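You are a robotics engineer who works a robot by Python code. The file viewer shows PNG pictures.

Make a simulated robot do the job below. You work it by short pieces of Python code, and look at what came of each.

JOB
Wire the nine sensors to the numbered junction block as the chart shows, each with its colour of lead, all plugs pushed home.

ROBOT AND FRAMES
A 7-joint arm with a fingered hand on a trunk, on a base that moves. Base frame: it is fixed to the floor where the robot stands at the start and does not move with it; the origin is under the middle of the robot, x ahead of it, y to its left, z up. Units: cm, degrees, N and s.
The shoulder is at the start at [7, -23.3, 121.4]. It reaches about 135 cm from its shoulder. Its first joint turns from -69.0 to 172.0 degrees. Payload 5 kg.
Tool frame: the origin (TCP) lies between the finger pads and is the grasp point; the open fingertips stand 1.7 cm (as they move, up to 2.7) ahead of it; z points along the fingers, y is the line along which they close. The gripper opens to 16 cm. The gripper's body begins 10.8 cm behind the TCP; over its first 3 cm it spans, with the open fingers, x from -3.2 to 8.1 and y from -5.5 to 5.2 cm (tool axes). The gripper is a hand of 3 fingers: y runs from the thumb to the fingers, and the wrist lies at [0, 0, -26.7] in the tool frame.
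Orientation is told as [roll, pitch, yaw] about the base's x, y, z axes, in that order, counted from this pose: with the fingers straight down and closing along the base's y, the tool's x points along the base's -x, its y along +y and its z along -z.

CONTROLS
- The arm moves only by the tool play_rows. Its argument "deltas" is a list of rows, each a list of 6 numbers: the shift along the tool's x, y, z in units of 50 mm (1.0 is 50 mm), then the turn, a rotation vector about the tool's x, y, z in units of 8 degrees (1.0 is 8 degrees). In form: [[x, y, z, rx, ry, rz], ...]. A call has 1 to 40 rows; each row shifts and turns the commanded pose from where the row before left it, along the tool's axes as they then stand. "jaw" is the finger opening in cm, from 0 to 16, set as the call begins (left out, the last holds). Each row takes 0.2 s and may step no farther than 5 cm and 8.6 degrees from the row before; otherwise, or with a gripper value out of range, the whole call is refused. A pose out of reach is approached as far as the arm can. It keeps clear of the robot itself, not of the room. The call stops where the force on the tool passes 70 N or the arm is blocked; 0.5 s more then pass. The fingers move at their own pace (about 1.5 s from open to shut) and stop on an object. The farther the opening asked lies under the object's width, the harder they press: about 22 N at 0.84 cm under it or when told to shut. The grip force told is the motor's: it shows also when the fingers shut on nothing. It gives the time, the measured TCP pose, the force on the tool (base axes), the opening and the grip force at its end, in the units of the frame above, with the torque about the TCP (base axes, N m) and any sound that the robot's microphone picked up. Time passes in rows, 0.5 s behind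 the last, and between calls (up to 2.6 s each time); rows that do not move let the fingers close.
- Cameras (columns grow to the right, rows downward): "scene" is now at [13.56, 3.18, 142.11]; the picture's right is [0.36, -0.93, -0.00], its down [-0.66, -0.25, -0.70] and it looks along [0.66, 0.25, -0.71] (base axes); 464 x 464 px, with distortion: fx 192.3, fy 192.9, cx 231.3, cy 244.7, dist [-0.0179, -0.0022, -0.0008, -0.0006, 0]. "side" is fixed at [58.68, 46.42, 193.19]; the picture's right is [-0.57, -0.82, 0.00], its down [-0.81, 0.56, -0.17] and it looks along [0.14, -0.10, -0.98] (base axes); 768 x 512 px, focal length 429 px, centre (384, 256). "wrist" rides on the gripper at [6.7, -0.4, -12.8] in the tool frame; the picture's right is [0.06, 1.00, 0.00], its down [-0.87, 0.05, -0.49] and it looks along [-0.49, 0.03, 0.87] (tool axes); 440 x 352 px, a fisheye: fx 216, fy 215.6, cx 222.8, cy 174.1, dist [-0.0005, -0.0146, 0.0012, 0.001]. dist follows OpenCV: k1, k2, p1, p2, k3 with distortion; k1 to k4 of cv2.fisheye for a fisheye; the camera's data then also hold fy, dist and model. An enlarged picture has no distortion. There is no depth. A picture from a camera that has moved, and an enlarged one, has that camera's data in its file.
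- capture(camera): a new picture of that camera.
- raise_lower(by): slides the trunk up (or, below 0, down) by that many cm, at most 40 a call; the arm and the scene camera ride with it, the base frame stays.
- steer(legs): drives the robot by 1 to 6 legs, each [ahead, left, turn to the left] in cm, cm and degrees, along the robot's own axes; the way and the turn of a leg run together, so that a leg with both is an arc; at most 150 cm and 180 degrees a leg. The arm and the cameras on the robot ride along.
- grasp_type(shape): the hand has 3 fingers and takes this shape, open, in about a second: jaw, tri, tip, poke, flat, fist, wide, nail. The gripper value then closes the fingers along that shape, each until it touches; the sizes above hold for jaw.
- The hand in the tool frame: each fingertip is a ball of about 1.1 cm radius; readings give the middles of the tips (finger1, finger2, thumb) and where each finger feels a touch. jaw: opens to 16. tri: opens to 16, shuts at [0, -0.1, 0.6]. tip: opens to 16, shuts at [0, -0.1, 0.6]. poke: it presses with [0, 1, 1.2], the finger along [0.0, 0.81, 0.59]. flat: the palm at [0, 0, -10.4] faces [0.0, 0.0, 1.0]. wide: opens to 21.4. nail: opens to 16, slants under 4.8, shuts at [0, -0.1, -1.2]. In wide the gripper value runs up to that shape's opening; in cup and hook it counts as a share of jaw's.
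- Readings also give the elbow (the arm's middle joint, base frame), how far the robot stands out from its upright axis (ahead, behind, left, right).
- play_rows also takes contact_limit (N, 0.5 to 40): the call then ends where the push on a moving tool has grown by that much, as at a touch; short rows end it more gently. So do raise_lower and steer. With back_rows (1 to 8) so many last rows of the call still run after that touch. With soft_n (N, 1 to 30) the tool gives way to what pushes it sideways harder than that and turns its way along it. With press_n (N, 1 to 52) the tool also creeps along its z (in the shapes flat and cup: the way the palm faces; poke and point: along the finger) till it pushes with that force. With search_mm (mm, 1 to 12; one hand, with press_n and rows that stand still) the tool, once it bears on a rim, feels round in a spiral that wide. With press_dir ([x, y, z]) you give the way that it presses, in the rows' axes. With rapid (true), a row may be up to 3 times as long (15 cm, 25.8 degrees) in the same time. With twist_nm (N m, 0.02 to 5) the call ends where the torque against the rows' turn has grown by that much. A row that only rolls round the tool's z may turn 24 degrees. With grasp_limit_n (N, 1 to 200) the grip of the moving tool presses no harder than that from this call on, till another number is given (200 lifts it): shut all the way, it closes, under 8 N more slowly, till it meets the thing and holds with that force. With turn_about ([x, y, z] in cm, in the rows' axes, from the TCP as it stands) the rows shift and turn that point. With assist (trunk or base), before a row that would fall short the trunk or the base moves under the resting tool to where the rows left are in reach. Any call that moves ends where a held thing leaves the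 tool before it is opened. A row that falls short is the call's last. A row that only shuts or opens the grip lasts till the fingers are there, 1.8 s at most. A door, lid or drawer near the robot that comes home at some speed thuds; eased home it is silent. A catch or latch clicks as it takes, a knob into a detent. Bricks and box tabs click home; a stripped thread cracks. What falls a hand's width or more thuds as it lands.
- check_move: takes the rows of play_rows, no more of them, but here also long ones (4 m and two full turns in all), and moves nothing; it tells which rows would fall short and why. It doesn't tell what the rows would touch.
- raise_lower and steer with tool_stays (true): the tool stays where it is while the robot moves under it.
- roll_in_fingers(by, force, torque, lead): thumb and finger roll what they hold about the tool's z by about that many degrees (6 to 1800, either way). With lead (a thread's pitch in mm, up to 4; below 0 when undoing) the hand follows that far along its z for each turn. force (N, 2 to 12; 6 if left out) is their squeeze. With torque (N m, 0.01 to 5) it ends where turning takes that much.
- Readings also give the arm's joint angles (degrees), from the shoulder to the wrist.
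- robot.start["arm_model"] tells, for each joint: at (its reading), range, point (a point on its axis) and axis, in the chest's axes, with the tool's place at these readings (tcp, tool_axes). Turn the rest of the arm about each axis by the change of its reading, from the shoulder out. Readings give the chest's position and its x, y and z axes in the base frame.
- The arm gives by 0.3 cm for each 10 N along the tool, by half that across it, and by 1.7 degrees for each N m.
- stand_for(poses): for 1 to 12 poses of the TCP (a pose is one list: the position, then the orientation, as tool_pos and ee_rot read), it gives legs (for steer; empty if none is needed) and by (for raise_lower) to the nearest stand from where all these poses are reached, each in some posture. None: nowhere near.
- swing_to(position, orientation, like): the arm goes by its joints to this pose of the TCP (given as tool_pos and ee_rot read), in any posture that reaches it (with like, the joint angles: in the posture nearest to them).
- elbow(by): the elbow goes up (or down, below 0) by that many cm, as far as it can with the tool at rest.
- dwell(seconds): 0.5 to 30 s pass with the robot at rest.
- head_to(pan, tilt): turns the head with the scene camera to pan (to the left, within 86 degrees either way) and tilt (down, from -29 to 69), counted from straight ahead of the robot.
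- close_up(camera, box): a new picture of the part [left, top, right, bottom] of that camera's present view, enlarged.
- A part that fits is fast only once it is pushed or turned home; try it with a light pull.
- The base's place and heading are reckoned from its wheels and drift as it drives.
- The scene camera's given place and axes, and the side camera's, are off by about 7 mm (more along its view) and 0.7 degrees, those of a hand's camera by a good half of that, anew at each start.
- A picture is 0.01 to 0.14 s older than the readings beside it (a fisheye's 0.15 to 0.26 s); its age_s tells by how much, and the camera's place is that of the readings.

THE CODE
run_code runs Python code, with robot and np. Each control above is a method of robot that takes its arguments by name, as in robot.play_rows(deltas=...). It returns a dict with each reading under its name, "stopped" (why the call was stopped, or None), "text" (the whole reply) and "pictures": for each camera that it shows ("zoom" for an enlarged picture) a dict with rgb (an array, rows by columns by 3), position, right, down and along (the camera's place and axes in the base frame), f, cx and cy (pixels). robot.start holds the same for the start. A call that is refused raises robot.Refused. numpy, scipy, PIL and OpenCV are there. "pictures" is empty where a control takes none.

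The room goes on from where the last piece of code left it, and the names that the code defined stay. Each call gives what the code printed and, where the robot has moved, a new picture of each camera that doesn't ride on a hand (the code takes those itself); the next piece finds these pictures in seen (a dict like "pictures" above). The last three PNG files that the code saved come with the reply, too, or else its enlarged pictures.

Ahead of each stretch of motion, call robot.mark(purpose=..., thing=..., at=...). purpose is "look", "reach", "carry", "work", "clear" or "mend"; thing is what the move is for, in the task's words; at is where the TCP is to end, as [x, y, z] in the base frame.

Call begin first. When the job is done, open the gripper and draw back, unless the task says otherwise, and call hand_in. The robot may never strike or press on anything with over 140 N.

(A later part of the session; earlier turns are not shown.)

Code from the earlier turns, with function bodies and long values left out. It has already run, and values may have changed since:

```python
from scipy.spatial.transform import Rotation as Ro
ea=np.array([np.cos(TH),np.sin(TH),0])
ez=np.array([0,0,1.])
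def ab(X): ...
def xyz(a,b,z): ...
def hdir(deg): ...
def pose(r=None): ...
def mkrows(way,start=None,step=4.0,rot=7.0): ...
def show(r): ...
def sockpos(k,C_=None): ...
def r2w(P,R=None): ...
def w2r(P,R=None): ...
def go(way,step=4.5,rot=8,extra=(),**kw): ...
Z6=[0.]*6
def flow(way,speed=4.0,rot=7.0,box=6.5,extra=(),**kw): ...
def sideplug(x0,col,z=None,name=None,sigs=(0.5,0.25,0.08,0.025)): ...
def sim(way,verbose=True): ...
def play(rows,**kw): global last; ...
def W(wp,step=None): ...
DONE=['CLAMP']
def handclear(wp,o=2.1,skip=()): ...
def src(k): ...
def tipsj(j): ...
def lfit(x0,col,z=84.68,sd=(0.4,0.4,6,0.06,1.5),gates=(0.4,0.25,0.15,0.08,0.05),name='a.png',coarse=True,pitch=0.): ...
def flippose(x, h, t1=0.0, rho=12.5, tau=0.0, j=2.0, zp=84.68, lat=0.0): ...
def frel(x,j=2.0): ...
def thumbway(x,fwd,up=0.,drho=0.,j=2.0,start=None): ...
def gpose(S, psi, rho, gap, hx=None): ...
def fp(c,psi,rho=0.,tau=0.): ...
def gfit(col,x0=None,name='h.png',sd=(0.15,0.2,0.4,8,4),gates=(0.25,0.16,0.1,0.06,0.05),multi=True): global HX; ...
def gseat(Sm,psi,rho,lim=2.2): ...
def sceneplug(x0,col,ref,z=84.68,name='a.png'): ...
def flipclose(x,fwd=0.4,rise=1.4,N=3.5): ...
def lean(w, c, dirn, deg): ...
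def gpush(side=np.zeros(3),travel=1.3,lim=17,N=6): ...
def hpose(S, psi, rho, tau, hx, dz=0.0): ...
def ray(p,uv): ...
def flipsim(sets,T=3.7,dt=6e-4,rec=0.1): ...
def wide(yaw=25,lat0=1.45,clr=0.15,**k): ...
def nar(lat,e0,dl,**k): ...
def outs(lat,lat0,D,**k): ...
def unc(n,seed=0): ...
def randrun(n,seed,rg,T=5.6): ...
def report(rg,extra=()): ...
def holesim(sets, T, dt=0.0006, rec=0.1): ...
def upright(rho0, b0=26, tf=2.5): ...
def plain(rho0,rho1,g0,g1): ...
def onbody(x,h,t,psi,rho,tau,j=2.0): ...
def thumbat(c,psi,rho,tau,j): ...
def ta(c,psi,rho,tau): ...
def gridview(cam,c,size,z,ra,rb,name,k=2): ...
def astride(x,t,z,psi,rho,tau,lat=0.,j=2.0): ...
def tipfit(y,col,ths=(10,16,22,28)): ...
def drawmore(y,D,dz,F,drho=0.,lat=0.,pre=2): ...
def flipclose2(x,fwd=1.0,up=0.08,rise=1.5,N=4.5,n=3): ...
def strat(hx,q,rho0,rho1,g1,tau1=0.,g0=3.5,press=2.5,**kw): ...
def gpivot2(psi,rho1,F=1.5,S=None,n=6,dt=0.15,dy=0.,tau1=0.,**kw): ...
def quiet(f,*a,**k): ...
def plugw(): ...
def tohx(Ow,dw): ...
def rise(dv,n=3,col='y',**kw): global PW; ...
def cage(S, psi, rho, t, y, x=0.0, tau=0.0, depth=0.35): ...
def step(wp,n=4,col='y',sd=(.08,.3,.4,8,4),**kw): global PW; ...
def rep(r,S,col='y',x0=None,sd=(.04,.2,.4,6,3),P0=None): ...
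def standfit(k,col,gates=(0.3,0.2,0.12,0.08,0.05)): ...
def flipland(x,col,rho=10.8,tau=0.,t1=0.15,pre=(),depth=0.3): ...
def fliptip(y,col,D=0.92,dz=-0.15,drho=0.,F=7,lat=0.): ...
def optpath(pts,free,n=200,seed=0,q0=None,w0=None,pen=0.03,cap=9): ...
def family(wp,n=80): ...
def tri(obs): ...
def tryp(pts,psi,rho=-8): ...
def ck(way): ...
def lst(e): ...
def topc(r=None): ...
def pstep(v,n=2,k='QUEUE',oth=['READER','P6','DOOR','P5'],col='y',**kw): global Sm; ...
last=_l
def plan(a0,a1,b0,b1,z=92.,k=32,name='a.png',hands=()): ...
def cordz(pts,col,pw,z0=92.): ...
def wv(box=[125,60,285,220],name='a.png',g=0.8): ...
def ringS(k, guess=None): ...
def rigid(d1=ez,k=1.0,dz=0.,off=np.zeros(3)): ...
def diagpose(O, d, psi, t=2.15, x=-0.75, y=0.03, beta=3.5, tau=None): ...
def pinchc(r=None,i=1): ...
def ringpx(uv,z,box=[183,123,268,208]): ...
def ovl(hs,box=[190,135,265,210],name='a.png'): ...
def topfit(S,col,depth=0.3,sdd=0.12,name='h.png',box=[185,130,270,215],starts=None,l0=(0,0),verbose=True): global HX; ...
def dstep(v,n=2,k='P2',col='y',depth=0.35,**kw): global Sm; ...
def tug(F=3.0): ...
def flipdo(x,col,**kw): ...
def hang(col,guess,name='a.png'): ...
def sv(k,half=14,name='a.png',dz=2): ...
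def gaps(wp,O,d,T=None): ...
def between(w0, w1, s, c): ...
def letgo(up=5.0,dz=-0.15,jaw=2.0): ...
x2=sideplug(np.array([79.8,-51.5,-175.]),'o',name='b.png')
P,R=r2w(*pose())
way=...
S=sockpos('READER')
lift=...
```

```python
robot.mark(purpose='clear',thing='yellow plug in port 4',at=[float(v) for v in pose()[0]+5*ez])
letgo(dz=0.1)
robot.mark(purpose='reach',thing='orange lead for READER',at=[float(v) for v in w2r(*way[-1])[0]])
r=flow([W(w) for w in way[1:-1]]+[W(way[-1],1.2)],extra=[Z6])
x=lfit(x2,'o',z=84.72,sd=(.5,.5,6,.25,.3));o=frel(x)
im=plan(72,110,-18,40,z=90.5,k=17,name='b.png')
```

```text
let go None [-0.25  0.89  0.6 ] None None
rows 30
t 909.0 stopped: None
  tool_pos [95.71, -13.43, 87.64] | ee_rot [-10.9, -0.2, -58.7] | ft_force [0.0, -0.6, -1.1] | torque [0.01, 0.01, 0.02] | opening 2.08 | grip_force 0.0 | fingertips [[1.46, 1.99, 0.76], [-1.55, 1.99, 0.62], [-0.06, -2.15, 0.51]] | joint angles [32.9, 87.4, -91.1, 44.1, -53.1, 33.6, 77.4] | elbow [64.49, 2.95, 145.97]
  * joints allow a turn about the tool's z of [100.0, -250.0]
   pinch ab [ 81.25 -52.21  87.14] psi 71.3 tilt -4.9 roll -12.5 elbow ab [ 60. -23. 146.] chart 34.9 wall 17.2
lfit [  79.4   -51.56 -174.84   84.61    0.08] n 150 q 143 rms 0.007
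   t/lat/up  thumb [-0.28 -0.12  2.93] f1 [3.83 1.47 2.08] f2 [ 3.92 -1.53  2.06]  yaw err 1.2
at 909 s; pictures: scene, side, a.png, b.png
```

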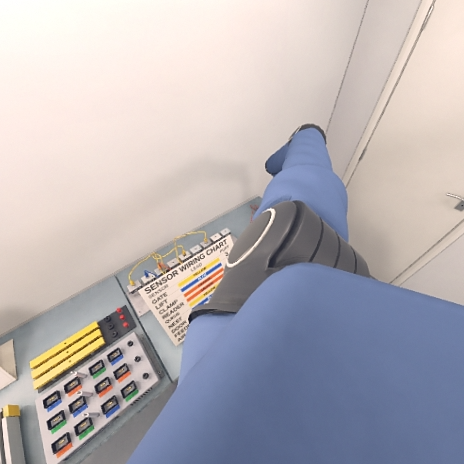

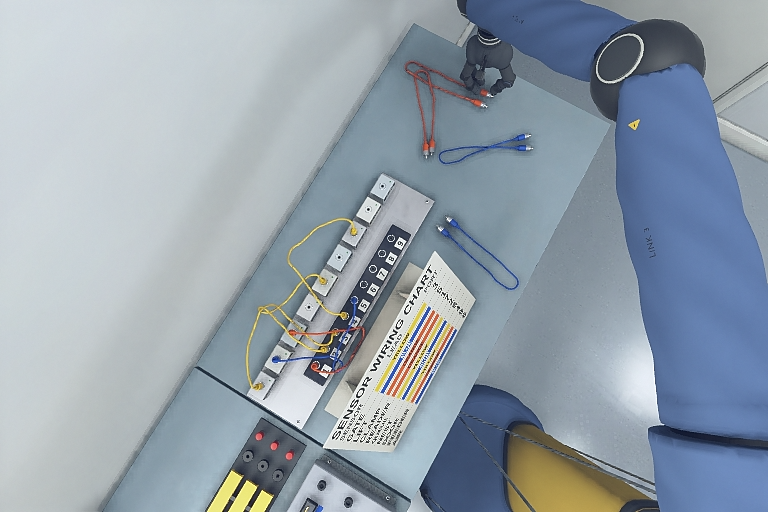

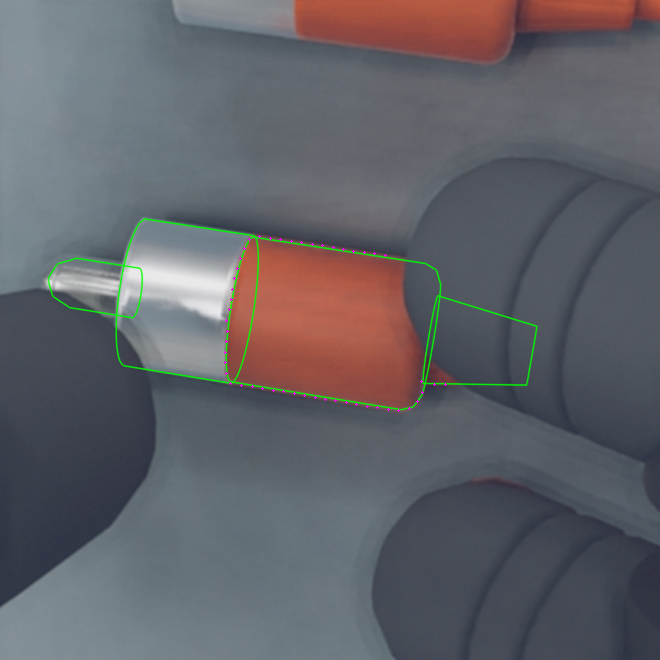

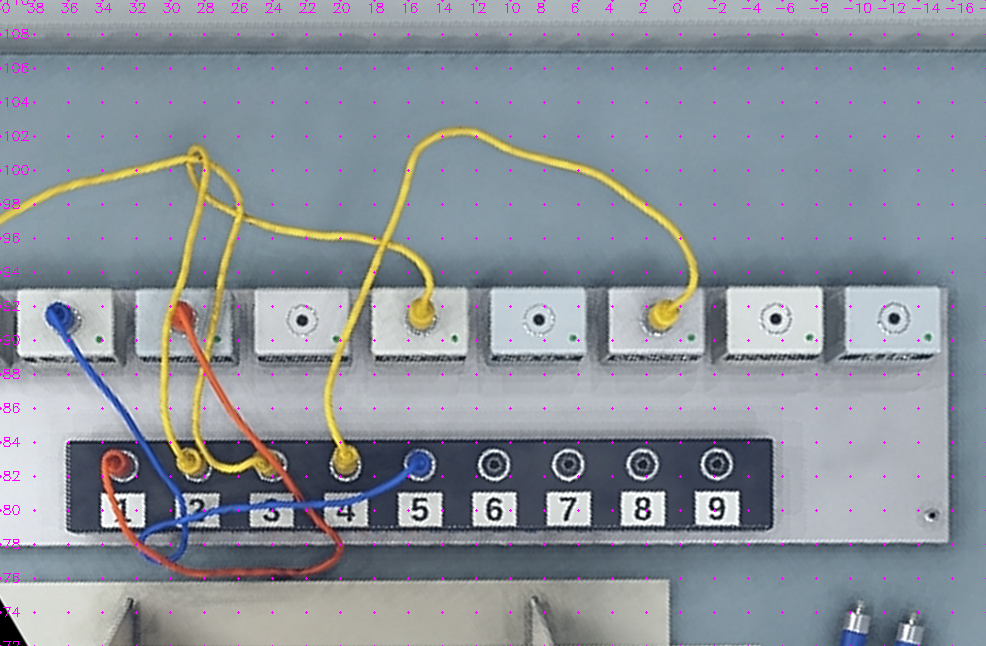

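```python
x=lfit(x,'o',z=84.67,sd=(.5,.5,6,.05,.3),coarse=False)
robot.mark(purpose='reach',thing='orange lead for READER',at=[float(v) for v in w2r(*flippose(x,0,rho=10.8))[0]])
y,o,z,good=flipdo(x,'o');print(last['ft_force'])
```

```text
lfit [  79.41  -51.54 -174.81   84.66    0.1 ] n 150 q 142 rms 0.007
landed None F [-0.61  0.12  4.94]
   touch [None, None, array([ 79.68, -51.56,  85.52])] tips [array([ 83.64, -49.72,  85.55]), array([ 83.96, -52.72,  85.69]), array([ 79.79, -51.62,  86.6 ])]
lfit [  79.47  -51.53 -174.67   84.83    0.62] n 172 q 152 rms 0.009
   t/lat/up  thumb [ 0.26 -0.06  1.76] f1 [4.41 1.45 0.93] f2 [ 4.44 -1.55  0.91]  yaw err 0.2
ok True
draw None F fwd -0.1 lat 0.0 up 8.1
   touch [None, None, array([ 79.28, -51.57,  85.5 ])] tips [array([ 82.74, -49.81,  85.3 ]), array([ 83.06, -52.81,  85.44]), array([ 78.79, -51.7 ,  86.35])]
lfit [  79.3   -51.58 -168.89   84.65  -36.66] n 159 q 140 rms 0.010
   t/lat/up  thumb [0.64 0.01 1.62] f1 [ 3.54  1.1  -1.63] f2 [ 3.32 -1.89 -1.48]  yaw err -5.6
good True
[0.1, 0.1, 8.1]
at 913 s; pictures: scene, side, a.png
```

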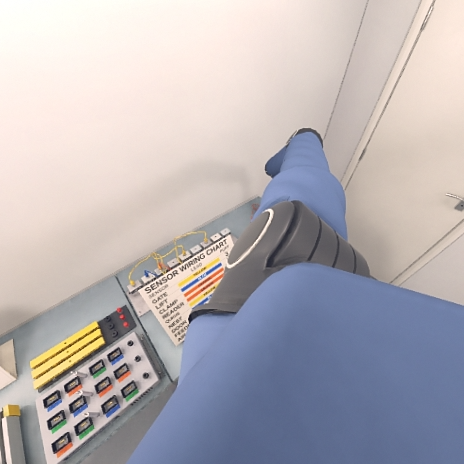

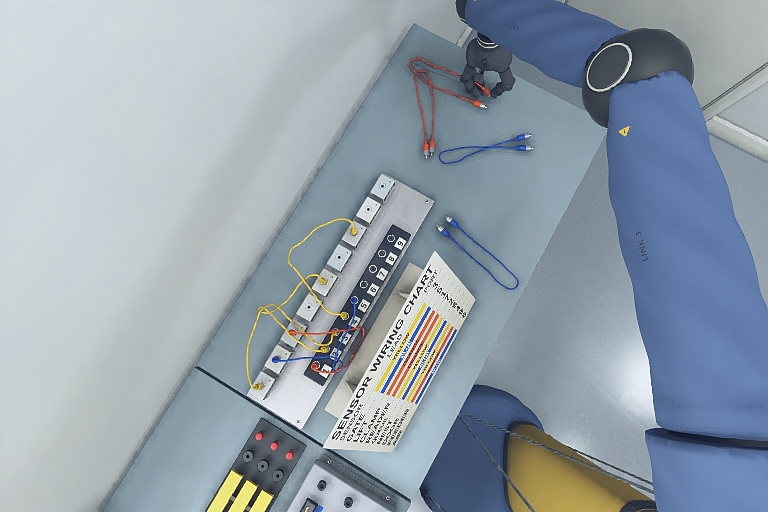

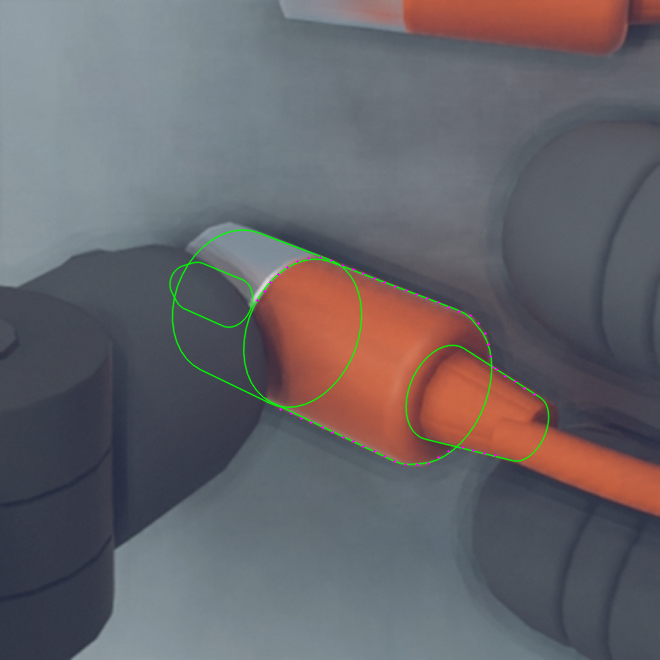

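```python
def under(z,col,dyaw=0.,fwd=0.38,jaw=1.3):
    P,R=thumbway(z,fwd,0.0);c=P+R@tipsj(jaw)[2];Q=Ro.from_rotvec(np.radians(dyaw)*ez).as_matrix()
    r=play(mkrows([W((c+Q@(P-c),Q@R),1)]),jaw=jaw,grasp_limit_n=3.5);print(r['ft_force'],r['fingertips'],r.get('touch'),r['grip_force'])
    z2=lfit(z,col,z=z[3],pitch=z[4],sd=(0.3,0.3,6,0.1,8),coarse=False);return z2,frel(z2,jaw)
z2,o=under(z,'o',dyaw=3.0)
ok=o[:2,0].mean()<3.05 and o[:2,2].mean()<-0.55 and o[2,0]>0.35;print(ok)
if ok:
    r=flipclose(z2,fwd=0.3,rise=1.4);hx=gfit('o',x0=[0,0.3,2.1,27,0],sd=(.15,.25,.5,10,5))
```

```text
[0.2, 0.2, -0.3] [[1.47, 1.63, 0.59], [-1.51, 1.65, 0.52], [0.09, -1.87, 0.44]] [[0.56, 1.38, 0.17], [-0.71, 1.48, 0.21], [0.03, -0.86, 1.11]] 3.0
lfit [  79.14  -51.58 -166.94   84.64  -22.13] n 59 q 37 rms 0.028
   t/lat/up  thumb [0.31 0.07 1.19] f1 [ 3.35  1.26 -0.82] f2 [ 3.12 -1.73 -0.75]  yaw err -5.0
False
at 914 s; pictures: scene, side, a.png
```

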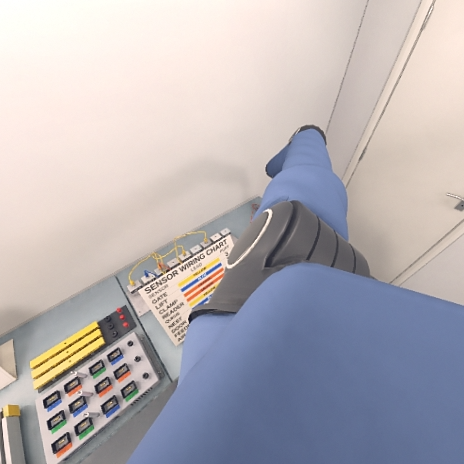

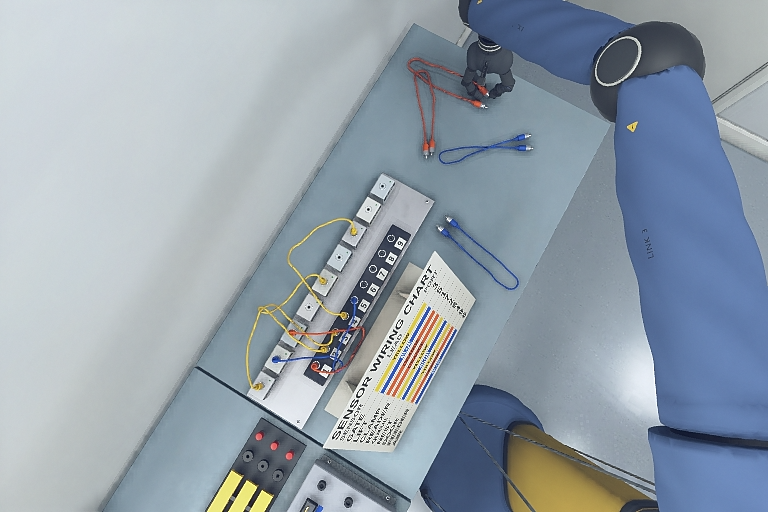

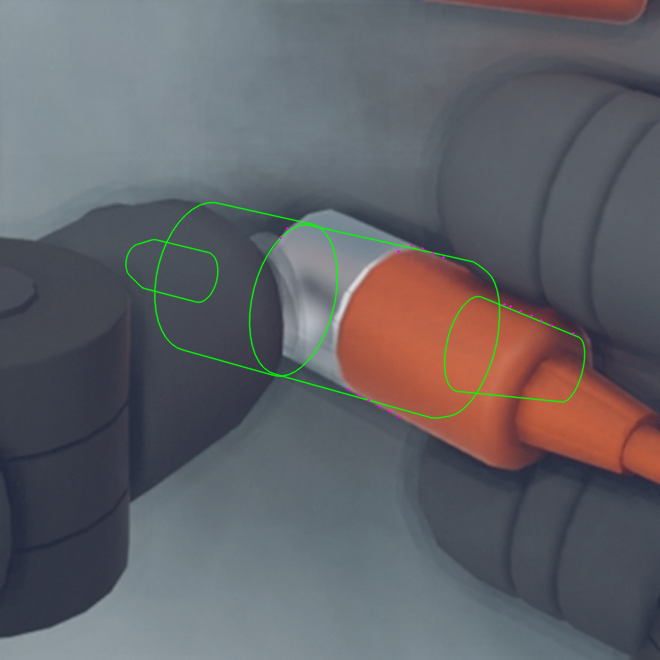

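```python
zz=z.copy();zz[:2]-=0.95*np.array([np.cos(np.radians(z[2])),np.sin(np.radians(z[2]))]);zz[2]=-171
z2=lfit(zz,'o',z=84.58,pitch=-34,sd=(0.3,0.3,6,0.1,8),coarse=False);o=frel(z2,1.3)
```

```text
lfit [  80.3   -51.36 -172.35   84.54  -36.87] n 106 q 96 rms 0.009
   t/lat/up  thumb [-0.28 -0.01  1.86] f1 [ 2.05  1.52 -0.77] f2 [ 2.07 -1.48 -0.82]  yaw err 0.4
at 914 s; pictures: a.png
```

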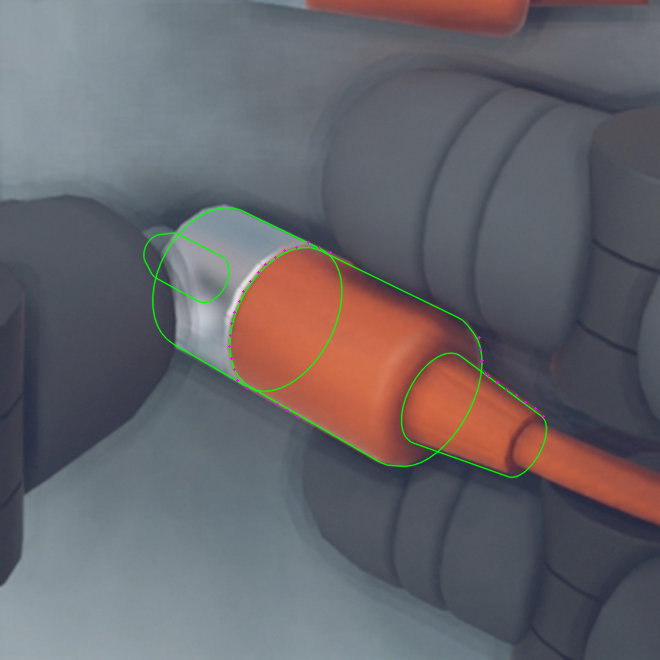

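```python
r=play([Z6]+mkrows([W(thumbway(z2,0.1,0.8),0.28)]),jaw=1.65);print(r['ft_force'],r['fingertips'],r.get('touch'),r['grip_force'])
def multifit(z,col,cands,jaw):
    import io,contextlib;best=None;h=np.array([np.cos(np.radians(z[2])),np.sin(np.radians(z[2]))])
    for fw,zf,th in cands:
        x_=z.copy();x_[:2]+=fw*h;f=io.StringIO()
        try:
            with contextlib.redirect_stdout(f): q_=lfit(x_,col,z=zf,pitch=-th,sd=(0.4,0.4,6,0.3,10),coarse=False,name=None)
        except ValueError: continue
        q=float(f.getvalue().split(' q ')[1].split()[0])
        if best is None or q>best[0]: best=(q,q_)
    z3=lfit(best[1],col,z=best[1][3],pitch=best[1][4],sd=(0.4,0.4,6,0.3,10),coarse=False);return z3,frel(z3,jaw)
z3,o=multifit(z2,'o',[(0,84.7,48),(-0.4,84.8,52),(-0.1,85.3,37),(-0.1,85.0,42),(0,85.5,30),(-0.3,85.6,25)],1.65)
```

```text
[0.3, -0.3, -0.7] [[1.41, 1.91, 0.59], [-1.55, 1.9, 0.58], [-0.04, -2.01, 0.46]] None 0.1
lfit [  80.11  -51.25 -173.65   85.55  -28.69] n 109 q 103 rms 0.006
   t/lat/up  thumb [-0.73 -0.08  1.79] f1 [ 2.2   1.53 -0.69] f2 [ 2.28 -1.47 -0.77]  yaw err 1.7
at 916 s; pictures: scene, side, a.png
```

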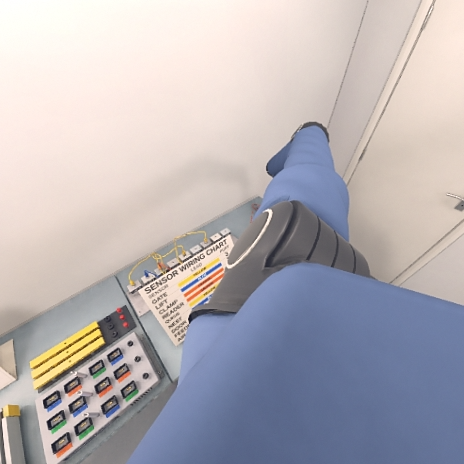

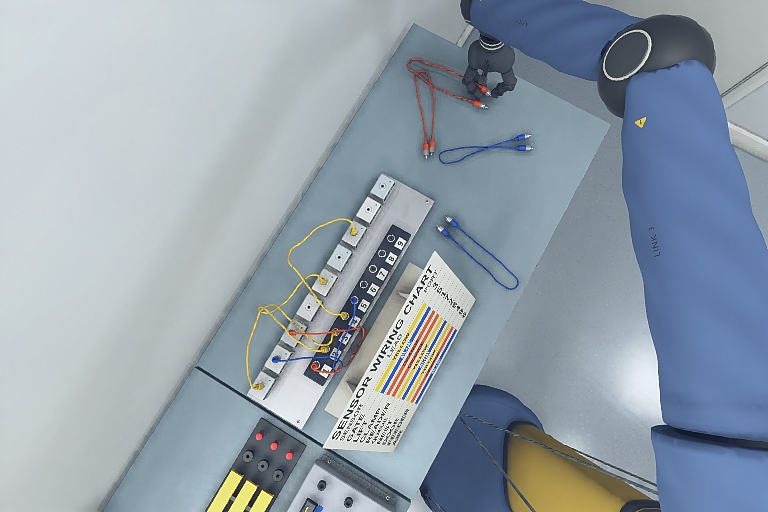

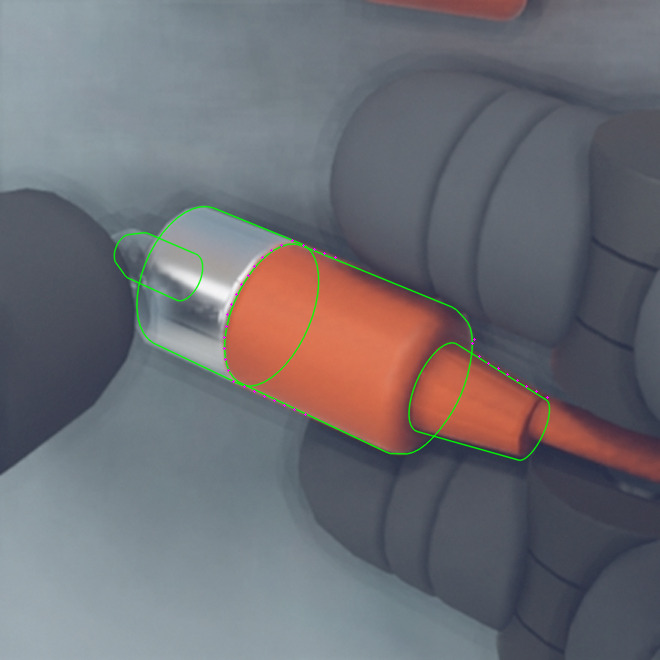

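```python
P,R=r2w(*pose());T=np.array(last['fingertips']);c=P+R@(T[0]+T[1])/2
def rotw(P,R,c,ax,deg): Q=Ro.from_rotvec(np.radians(deg)*ax).as_matrix();return c+Q@(P-c),Q@R
ax=hdir(z3[2]-90);ws=[rotw(P,R,c,ax,a) for a in (7,14,21)]
print([round(np.degrees(np.arcsin(-w[1][2,1])),1) for w in ws],handclear(ws[-1],1.65),ab(ws[-1][0]+ws[-1][1]@T[2]),ab(P+R@T[2]));m=sim(ws[-1:]);print(m)
```

```text
[17.8, 24.8, 31.8] sens 28.0 block 37.9 wall 11.7 table 1.1 plug 43.3 DOOR [ 79.21 -51.47  88.16] [ 78.65 -51.54  86.84]
    [ 81. -51.  87.] [  55.   71. -144.   29.  -61.   60.   77.] m 3 chart 23.2 wall 11.7
(2.7909684278872375, 23.16407877316301, 11.662534867048663, 0.15599812800102436)
at 916 s; pictures: none, as the robot has not moved
```

```python
for a in (12,15,18):
    w=rotw(P,R,c,ax,a);print(a,sim([w]),handclear(w,1.65))
ws=[rotw(P,R,c,ax,a) for a in (6,12,18)];rows=mkrows([W(w) for w in ws],rot=6.5);print(len(rows));print(robot.check_move(deltas=rows)['text'][:600])
```

```text
[ 81. -51.  87.] [  45.   71. -117.   17.  -71.   49.   61.] m 13 chart 21.3 wall 10.0
12 (13.157215909622101, 21.305019501921024, 9.970220381970492, 0.07944751431731932) sens 28.7 block 38.2 wall 15.6 table 1.1 plug 43.9 DOOR
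    [ 81. -51.  87.] [  47.   75. -113.   27.  -72.   41.   64.] m 12 chart 25.6 wall 10.8
15 (11.895914445819137, 25.55557963272465, 10.809528737151084, 0.16044429087148185) sens 28.5 block 38.1 wall 14.3 table 1.1 plug 43.7 DOOR
    [ 81. -51.  87.] [  45.   65. -144.   13.  -57.   70.   76.] m 3 chart 16.7 wall 9.4
18 (3.0137470526476178, 16.710285465822157, 9.441622700713296, 0.08020299909408178) sens 28.3 block 38.0 wall 13.0 table 1.1 plug 43.5 DOOR
3
every row is in reach
fingertips at the last pose, as now bent (base frame): [[95.5, -11.3, 86.0], [97.2, -13.8, 86.0], [93.5, -14.4, 88.0]]
at 916 s; pictures: scene, side
```

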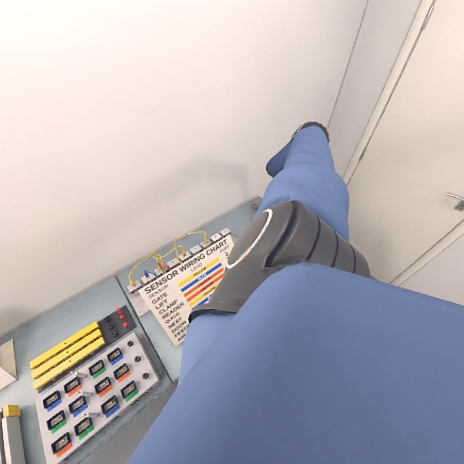

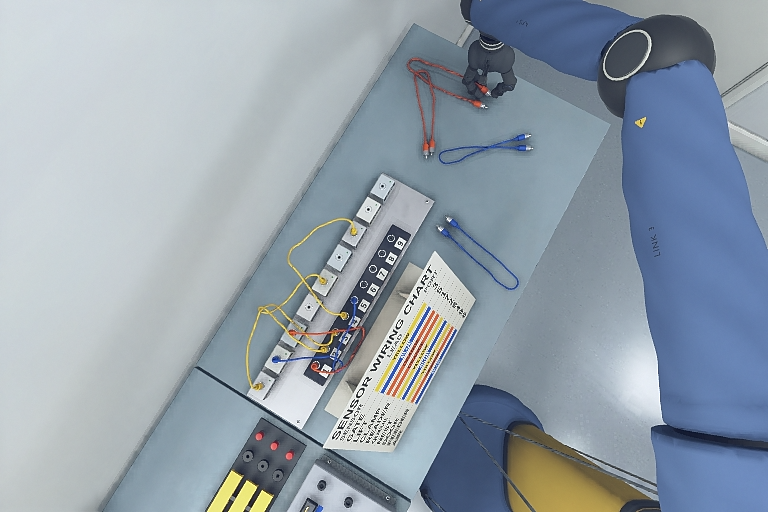

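```python
r=play(mkrows([W(w) for w in ws],rot=4)+[Z6]);show(r)
z4,o=multifit(z3,'o',[(0,85.55,29),(0.1,85.9,20),(0.15,86.2,12),(-0.1,85.3,36)],1.65)
```

```text
t 918.5 stopped: None
  tool_pos [95.24, -13.4, 87.45] | ee_rot [-28.8, 0.8, -57.1] | ft_force [0.0, 0.2, -0.9] | torque [0.0, 0.02, -0.03] | opening 1.57 | grip_force 0.0 | fingertips [[1.41, 1.91, 0.59], [-1.55, 1.87, 0.72], [0.06, -2.13, 0.48]] | joint angles [44.6, 65.4, -143.4, 12.7, -55.4, 70.4, 77.0] | elbow [67.49, 16.5, 131.53]
  * touch [None, [-0.73, 1.94, -0.07], None]
  * joints allow a turn about the tool's z of [90.0, -250.0]
lfit [  79.95  -51.38 -172.36   86.23  -12.17] n 111 q 105 rms 0.006
   t/lat/up  thumb [-0.62 -0.01  1.89] f1 [ 2.27  1.54 -0.67] f2 [ 2.29 -1.46 -0.75]  yaw err 0.8
at 918 s; pictures: scene, side, a.png
```

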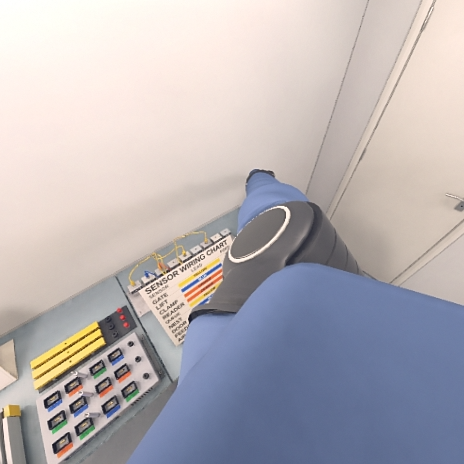

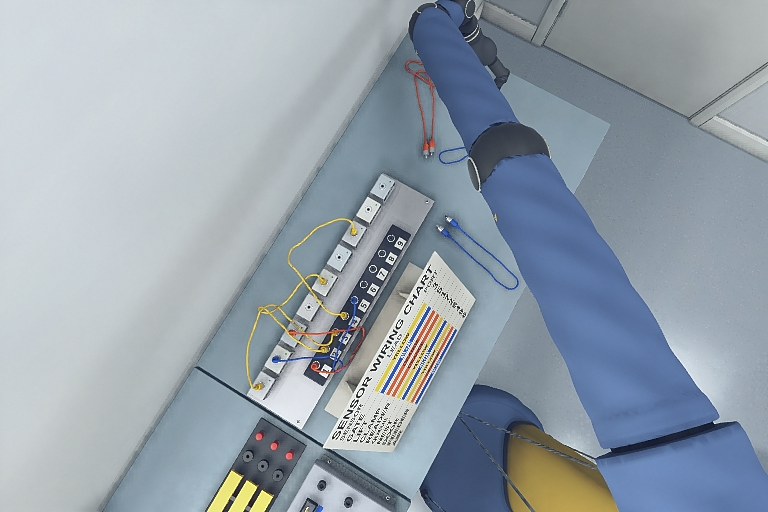

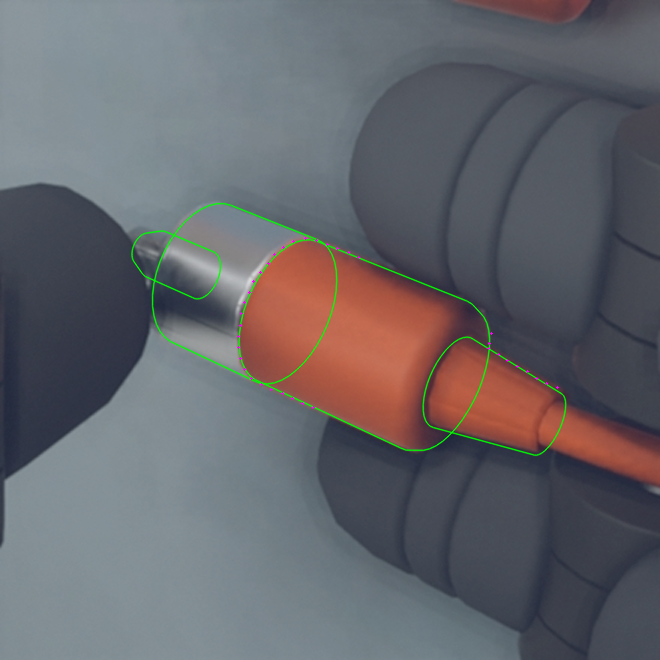

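```python
r=play([Z6]*4,jaw=0,grasp_limit_n=3.5);print(r['fingertips'],r.get('touch'),r['grip_force'],r['stopped'])
hx=gfit('o',x0=[0,0.5,1.5,30,0],sd=(.15,.25,.6,12,5))
```

```text
[[1.44, 0.6, 0.66], [-1.52, 0.39, 0.74], [0.02, -1.95, 0.62]] [[0.74, 0.4, 0.68], [-0.76, 0.37, 0.45], [0.19, -0.97, 1.0]] 3.4 None
gfit [ 0.02  0.13  1.77 27.57 -0.48] pin end [-0.   -0.97  2.7 ] n 104 q 90 rms 0.011 sd [0.04 0.05 0.1  1.43 1.15] t of pads [1.95 1.76 0.79] gaps [-0.12 -0.04  0.08]
at 920 s; pictures: scene, side, h.png
```

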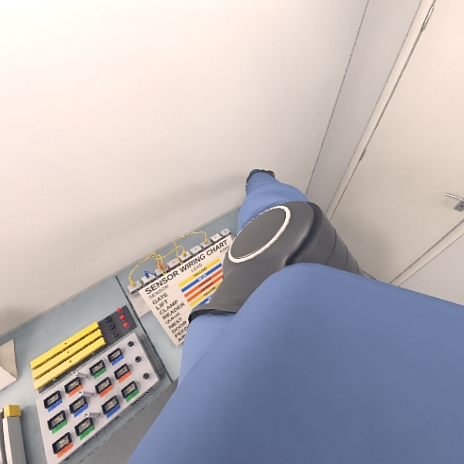

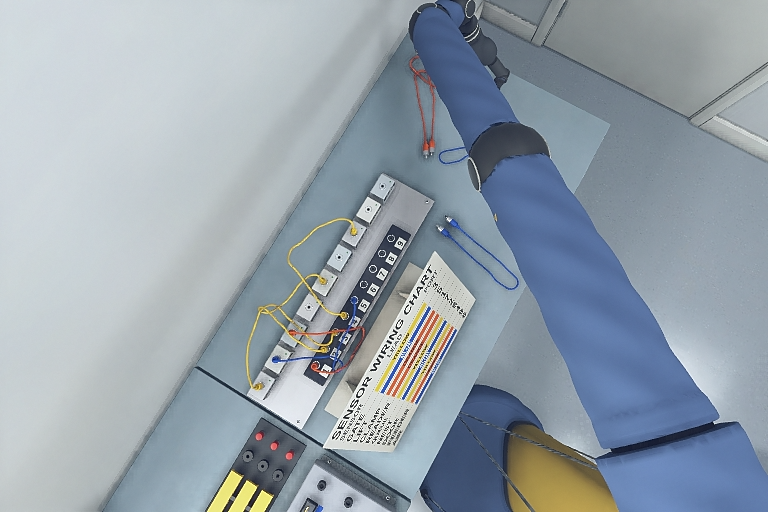

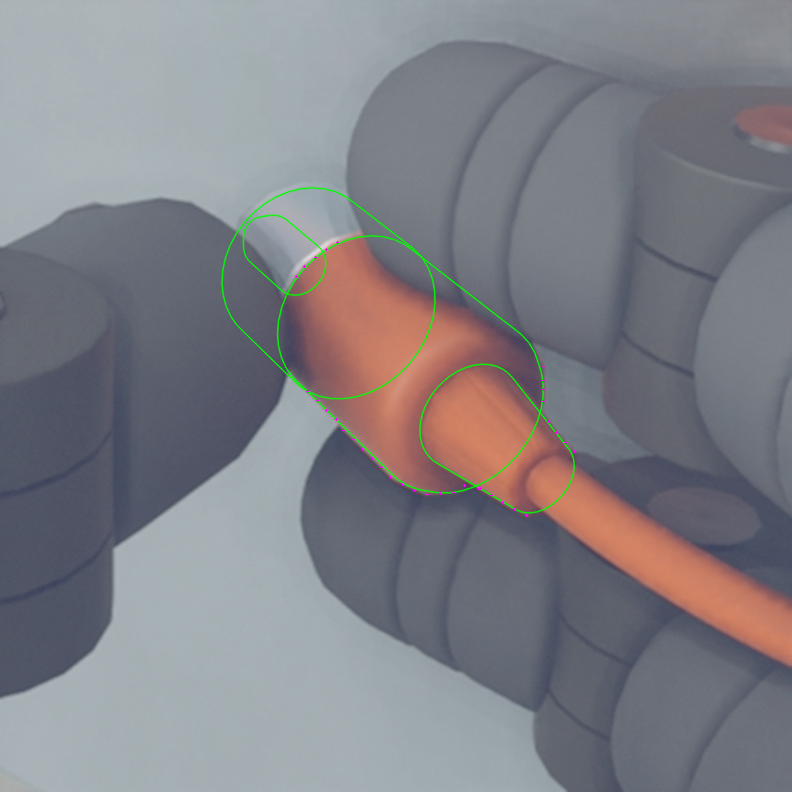

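```python
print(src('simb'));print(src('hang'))
P,R=r2w(*pose())
lift=[fp((81.5,-51,90),-173,12,2),fp((83,-51,96),-168,10,8),fp((88,-50,106),-150,12,18),fp((94,-50,117),-120,15,30),fp((99,-50,130),-90,16,42),fp((101,-35,130.5),-90,16,44),fp((102,-15,129),-90,16,45)]
print(sim(lift))
```

```text
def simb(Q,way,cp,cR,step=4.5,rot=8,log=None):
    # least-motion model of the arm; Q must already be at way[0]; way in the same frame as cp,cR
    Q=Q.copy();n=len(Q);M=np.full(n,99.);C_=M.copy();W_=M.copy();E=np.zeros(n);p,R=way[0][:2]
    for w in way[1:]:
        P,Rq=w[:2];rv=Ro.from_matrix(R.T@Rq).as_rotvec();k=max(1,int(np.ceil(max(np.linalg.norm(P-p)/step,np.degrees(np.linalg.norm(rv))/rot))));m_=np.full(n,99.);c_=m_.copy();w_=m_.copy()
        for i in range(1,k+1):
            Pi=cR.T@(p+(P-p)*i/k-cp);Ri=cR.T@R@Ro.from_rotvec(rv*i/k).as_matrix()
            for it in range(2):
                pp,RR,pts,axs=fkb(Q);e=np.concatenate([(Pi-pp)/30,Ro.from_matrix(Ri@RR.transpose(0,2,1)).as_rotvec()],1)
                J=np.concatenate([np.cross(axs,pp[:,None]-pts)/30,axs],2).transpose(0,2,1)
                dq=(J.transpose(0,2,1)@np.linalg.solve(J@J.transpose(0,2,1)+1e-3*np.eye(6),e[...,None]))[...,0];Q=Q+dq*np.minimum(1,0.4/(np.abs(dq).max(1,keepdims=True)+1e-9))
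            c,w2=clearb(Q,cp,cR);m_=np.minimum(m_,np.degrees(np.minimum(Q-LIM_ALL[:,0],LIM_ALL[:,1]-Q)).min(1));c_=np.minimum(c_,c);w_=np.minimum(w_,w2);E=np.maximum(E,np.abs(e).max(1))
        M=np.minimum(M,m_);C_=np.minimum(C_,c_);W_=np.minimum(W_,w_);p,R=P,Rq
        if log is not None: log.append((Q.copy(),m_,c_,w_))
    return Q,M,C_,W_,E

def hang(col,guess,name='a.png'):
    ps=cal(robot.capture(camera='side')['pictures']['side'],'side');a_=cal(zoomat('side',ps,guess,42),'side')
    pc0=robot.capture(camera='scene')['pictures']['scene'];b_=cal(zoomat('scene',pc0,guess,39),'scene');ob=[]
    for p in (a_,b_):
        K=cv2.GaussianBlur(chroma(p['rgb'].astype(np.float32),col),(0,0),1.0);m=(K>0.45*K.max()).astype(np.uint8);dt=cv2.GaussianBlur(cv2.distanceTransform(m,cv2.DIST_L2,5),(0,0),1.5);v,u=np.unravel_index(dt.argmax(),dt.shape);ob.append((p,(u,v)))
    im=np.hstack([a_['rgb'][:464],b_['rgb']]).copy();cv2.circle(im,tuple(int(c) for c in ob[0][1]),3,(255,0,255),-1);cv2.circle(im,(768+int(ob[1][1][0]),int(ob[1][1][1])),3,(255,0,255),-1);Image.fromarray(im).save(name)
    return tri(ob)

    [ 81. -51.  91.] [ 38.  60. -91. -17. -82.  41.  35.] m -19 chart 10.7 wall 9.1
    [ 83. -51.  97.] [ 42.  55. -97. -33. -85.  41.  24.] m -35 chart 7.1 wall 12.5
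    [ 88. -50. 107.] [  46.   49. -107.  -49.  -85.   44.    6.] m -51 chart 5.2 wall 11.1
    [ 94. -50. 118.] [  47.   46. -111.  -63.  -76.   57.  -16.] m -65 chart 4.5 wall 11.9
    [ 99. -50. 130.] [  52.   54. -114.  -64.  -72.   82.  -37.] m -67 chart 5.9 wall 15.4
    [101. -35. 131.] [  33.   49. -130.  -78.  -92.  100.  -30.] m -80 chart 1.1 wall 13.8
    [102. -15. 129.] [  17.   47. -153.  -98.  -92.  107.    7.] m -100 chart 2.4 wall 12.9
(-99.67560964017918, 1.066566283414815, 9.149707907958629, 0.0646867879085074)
at 920 s; pictures: none, as the robot has not moved
```

```python
robot.mark(purpose='carry',thing='orange lead to READER',at=[float(v) for v in w2r(*gpose(sockpos('READER'),-170,-24,0))[0]])
way=[fp((80.8,-51.2,87.6),-173,20,0),fp((80.8,-51.2,89),-173,11,0),fp((81.2,-51,92),-172,5,2)]
r=go([W(w) for w in way],rot=5,jaw=0,grasp_limit_n=3.0);print(sim(lift[1:]))
```

```text
t 922.2 stopped: None
  tool_pos [95.03, -13.0, 92.79] | ee_rot [-5.1, -2.3, -56.7] | ft_force [0.3, 0.3, -0.1] | torque [0.01, 0.02, 0.0] | opening 0.07 | grip_force 3.0 | fingertips [[1.41, 0.61, 0.63], [-1.49, 0.3, 0.58], [-0.01, -1.83, 0.36]] | joint angles [55.0, 97.9, -105.9, 59.0, -50.4, 24.2, 79.0] | elbow [60.13, -2.82, 153.1]
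  * touch [[0.69, 0.4, 0.53], [-0.69, 0.28, 0.4], [-0.03, -0.97, 1.02]]
  * joints allow a turn about the tool's z of [100.0, -260.0]
   pinch ab [ 80.89 -51.54  92.3 ] psi 73.5 tilt -4.3 roll -6.4 elbow ab [ 54. -27. 153.] chart 40.2 wall 21.5
    [ 83. -51.  97.] [ 55.  97. -97.  59. -62.  13.  73.] m 22 chart 40.2 wall 17.2
    [ 88. -50. 107.] [ 56. 103. -84.  72. -67.  -6.  61.] m 17 chart 41.3 wall 16.4
    [ 94. -50. 118.] [ 56. 112. -79.  84. -54. -15.  37.] m 19 chart 42.1 wall 16.1
    [ 99. -50. 130.] [ 59. 121. -78.  86. -35.  -1.   8.] m 26 chart 45.4 wall 15.4
    [101. -35. 131.] [ 59. 121. -73. 102. -39. -15.  18.] m 25 chart 41.7 wall 13.8
    [102. -15. 129.] [ 57. 113. -64. 118. -54. -32.  37.] m 26 chart 30.9 wall 12.9
(16.818532779270342, 30.943414549365514, 12.907873431976356, 0.012931928511349848)
at 922 s; pictures: scene, side
```

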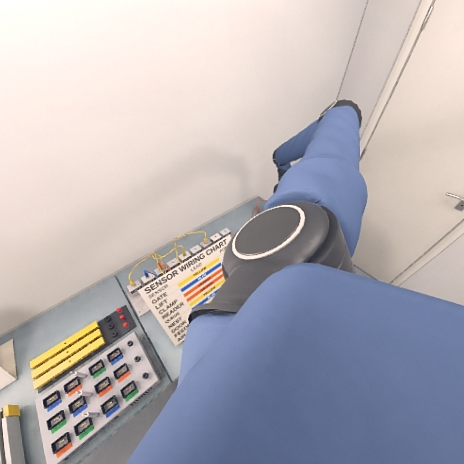

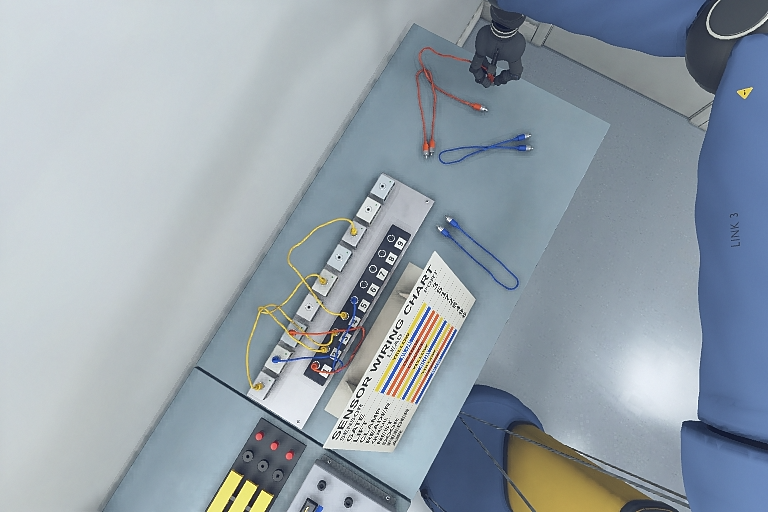

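```python
lift=[fp((84,-51,97),-166,8,8),fp((91,-50.5,106),-148,12,18),fp((98,-51,116),-118,15,30),fp((101,-51.5,123),-98,16,38),fp((101,-51.5,130.5),-90,16,42)]
m=sim(lift);assert m[0]>5 and m[2]>5
r=flow([W(w) for w in lift],speed=2.8,rot=6,extra=[Z6]);print(r.get('touch'),r['fingertips'])
im=plan(62,110,-62,-14,z=85,k=19,name='a.png');hx=gfit('o',multi=False)
```

```text
[ 84. -51.  98.] [ 55.  99. -96.  61. -61.  13.  71.] m 23 chart 40.6 wall 17.6
    [ 91. -50. 107.] [ 56. 101. -82.  67. -68.  -6.  57.] m 16 chart 41.7 wall 13.9
    [ 98. -51. 117.] [ 56. 109. -78.  78. -53. -14.  32.] m 19 chart 43.6 wall 12.3
    [101. -51. 123.] [ 57. 115. -79.  81. -38.  -7.  14.] m 32 chart 46.5 wall 12.3
    [101. -52. 131.] [ 58. 119. -76.  82. -35.   0.   6.] m 28 chart 50.2 wall 12.9
rows 25
t 928.2 stopped: None
  tool_pos [113.36, -5.57, 130.79] | ee_rot [-16.2, -42.1, 24.8] | ft_force [-0.6, 0.1, 0.0] | torque [0.02, 0.0, 0.01] | opening 0.09 | grip_force 3.8 | fingertips [[1.41, 0.61, 0.63], [-1.49, 0.3, 0.58], [-0.01, -1.83, 0.36]] | joint angles [55.8, 119.7, -76.4, 81.9, -33.4, 1.0, 7.9] | elbow [45.68, -12.13, 166.04]
  * touch [[0.69, 0.34, 0.48], [-0.78, 0.41, 0.29], [0.01, -0.82, 0.83]]
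  * joints allow a turn about the tool's z of [190.0, -260.0]
   pinch ab [101.54 -52.   130.92] psi 149.4 tilt -44.2 roll 3.2 elbow ab [ 37. -29. 166.] chart 50.2 wall 13.7
[[0.69, 0.34, 0.48], [-0.78, 0.41, 0.29], [0.01, -0.82, 0.83]] [[1.41, 0.61, 0.63], [-1.49, 0.3, 0.58], [-0.01, -1.83, 0.36]]
gfit [ 0.02  0.19  1.72 24.14 -0.24] pin end [ 0.01 -0.76  2.72] n 95 q 87 rms 0.009 sd [0.04 0.04 0.1  1.48 1.36] t of pads [1.87 1.78 1.12] gaps [-0.16 -0.1   0.18]
at 929 s; pictures: scene, side, a.png, h.png
```

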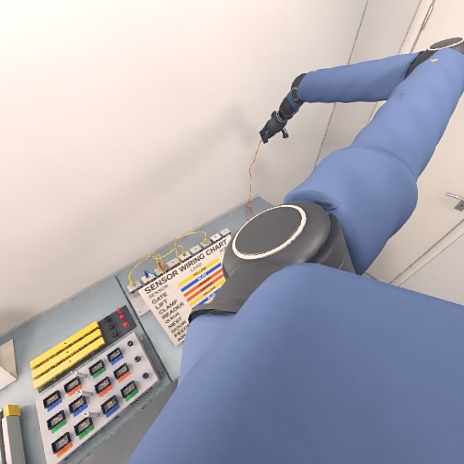

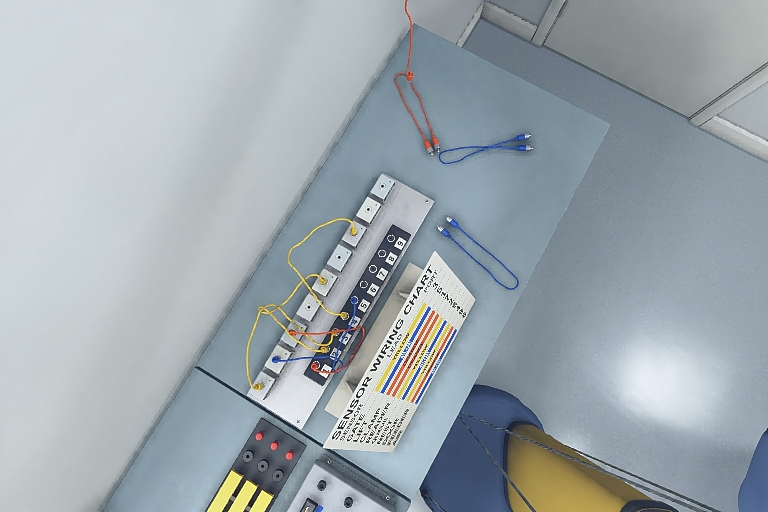

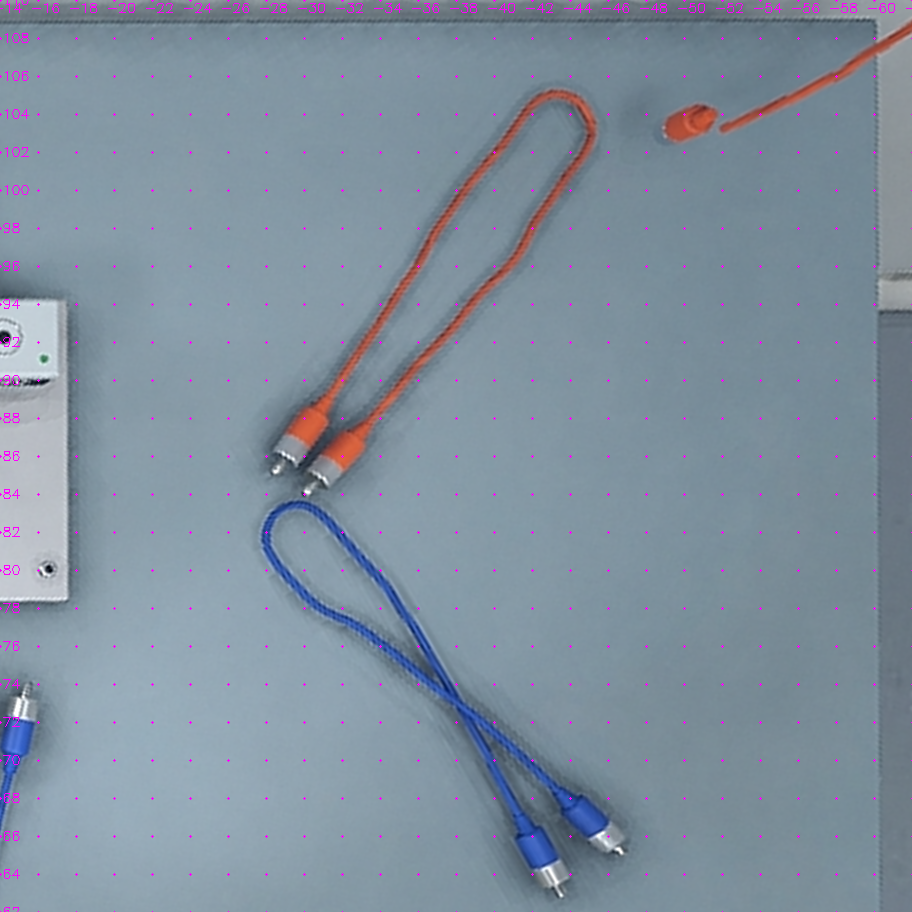

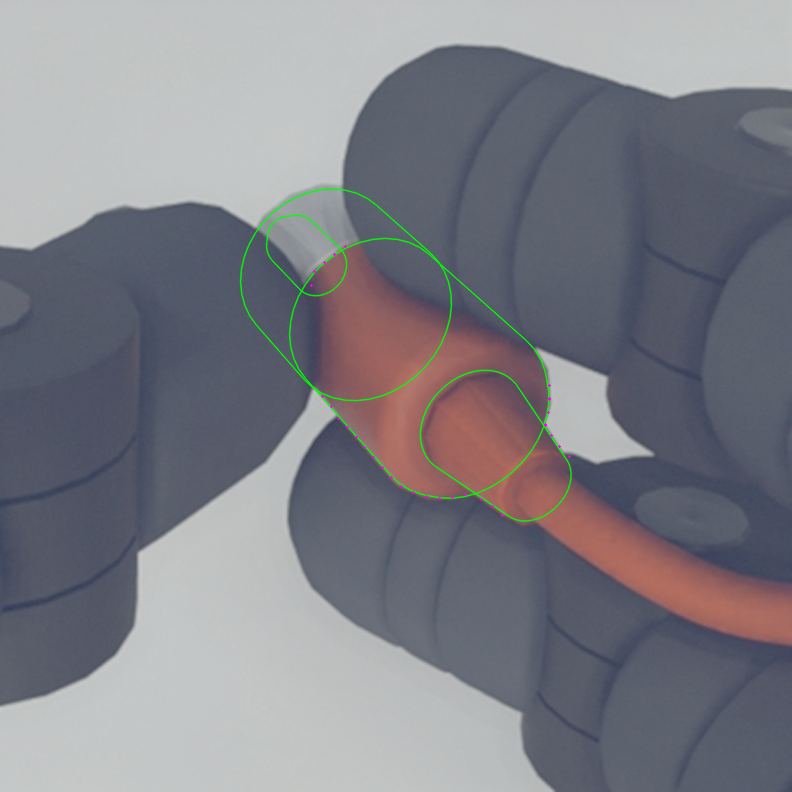

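```python
X=hang('o',xyz(101,-47.5,89.5),name='b.png');print(X if isinstance(X,tuple) else ab(X))
S=sockpos('READER')
car=[fp((101.5,-35,130.5),-90,16,44),fp((102,-19,129.5),-90,16,45),fp((102,-16,126.5),-90,16,45),fp((102,-9,124),-92,14,46),fp((102,-1,118.5),-102,6,44),fp((102,7,109),-125,-10,30),fp((100.5,16,103),-155,-20,12),fp((95,22,101),-170,-22,2),gpose(S,-170,-23,3)]
print(sim(car));[print(handclear(w,0.3)) for w in car[-4:]]
```

```text
tri [103.06 -41.49  92.39] miss [0.12, 0.12]
[103.06 -41.49  92.39]
    [101. -35. 131.] [ 56. 121. -72. 102. -38. -14.  19.] m 26 chart 41.9 wall 13.3
    [102. -19. 130.] [ 55. 116. -64. 116. -48. -28.  33.] m 27 chart 32.7 wall 12.9
    [102. -16. 127.] [ 54. 113. -66. 117. -48. -32.  36.] m 27 chart 29.4 wall 12.9
    [102.  -9. 124.] [ 53. 108. -64. 121. -53. -39.  44.] m 23 chart 25.7 wall 13.0
    [102.  -1. 119.] [ 51.  99. -62. 122. -62. -43.  60.] m 22 chart 22.2 wall 12.6
    [102.   7. 109.] [ 50.  89. -63. 116. -67. -36.  82.] m 17 chart 19.7 wall 10.7
    [100.  16. 103.] [ 50.  81. -63. 114. -69. -31. 117.] m 14 chart 17.8 wall 10.7
    [ 95.  22. 101.] [ 47.  79. -63. 120. -68. -33. 140.] m 15 chart 12.3 wall 12.7
    [91. 22. 96.] [ 41.  80. -66. 122. -56. -37. 137.] m 21 chart 6.6 wall 18.1
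(14.107981599975108, 6.588916836075024, 10.73421743853001, 0.004387005378020111)
sens 19.2 block 26.0 wall 6.4 table 23.5 plug 15.9 DOOR
sens 12.8 block 19.2 wall 6.6 table 18.1 plug 8.8 QUEUE
sens 9.4 block 14.8 wall 11.9 table 16.4 plug 7.2 QUEUE
sens 4.0 block 8.3 wall 15.8 table 11.1 plug 3.8 P4
at 932 s; pictures: b.png
```

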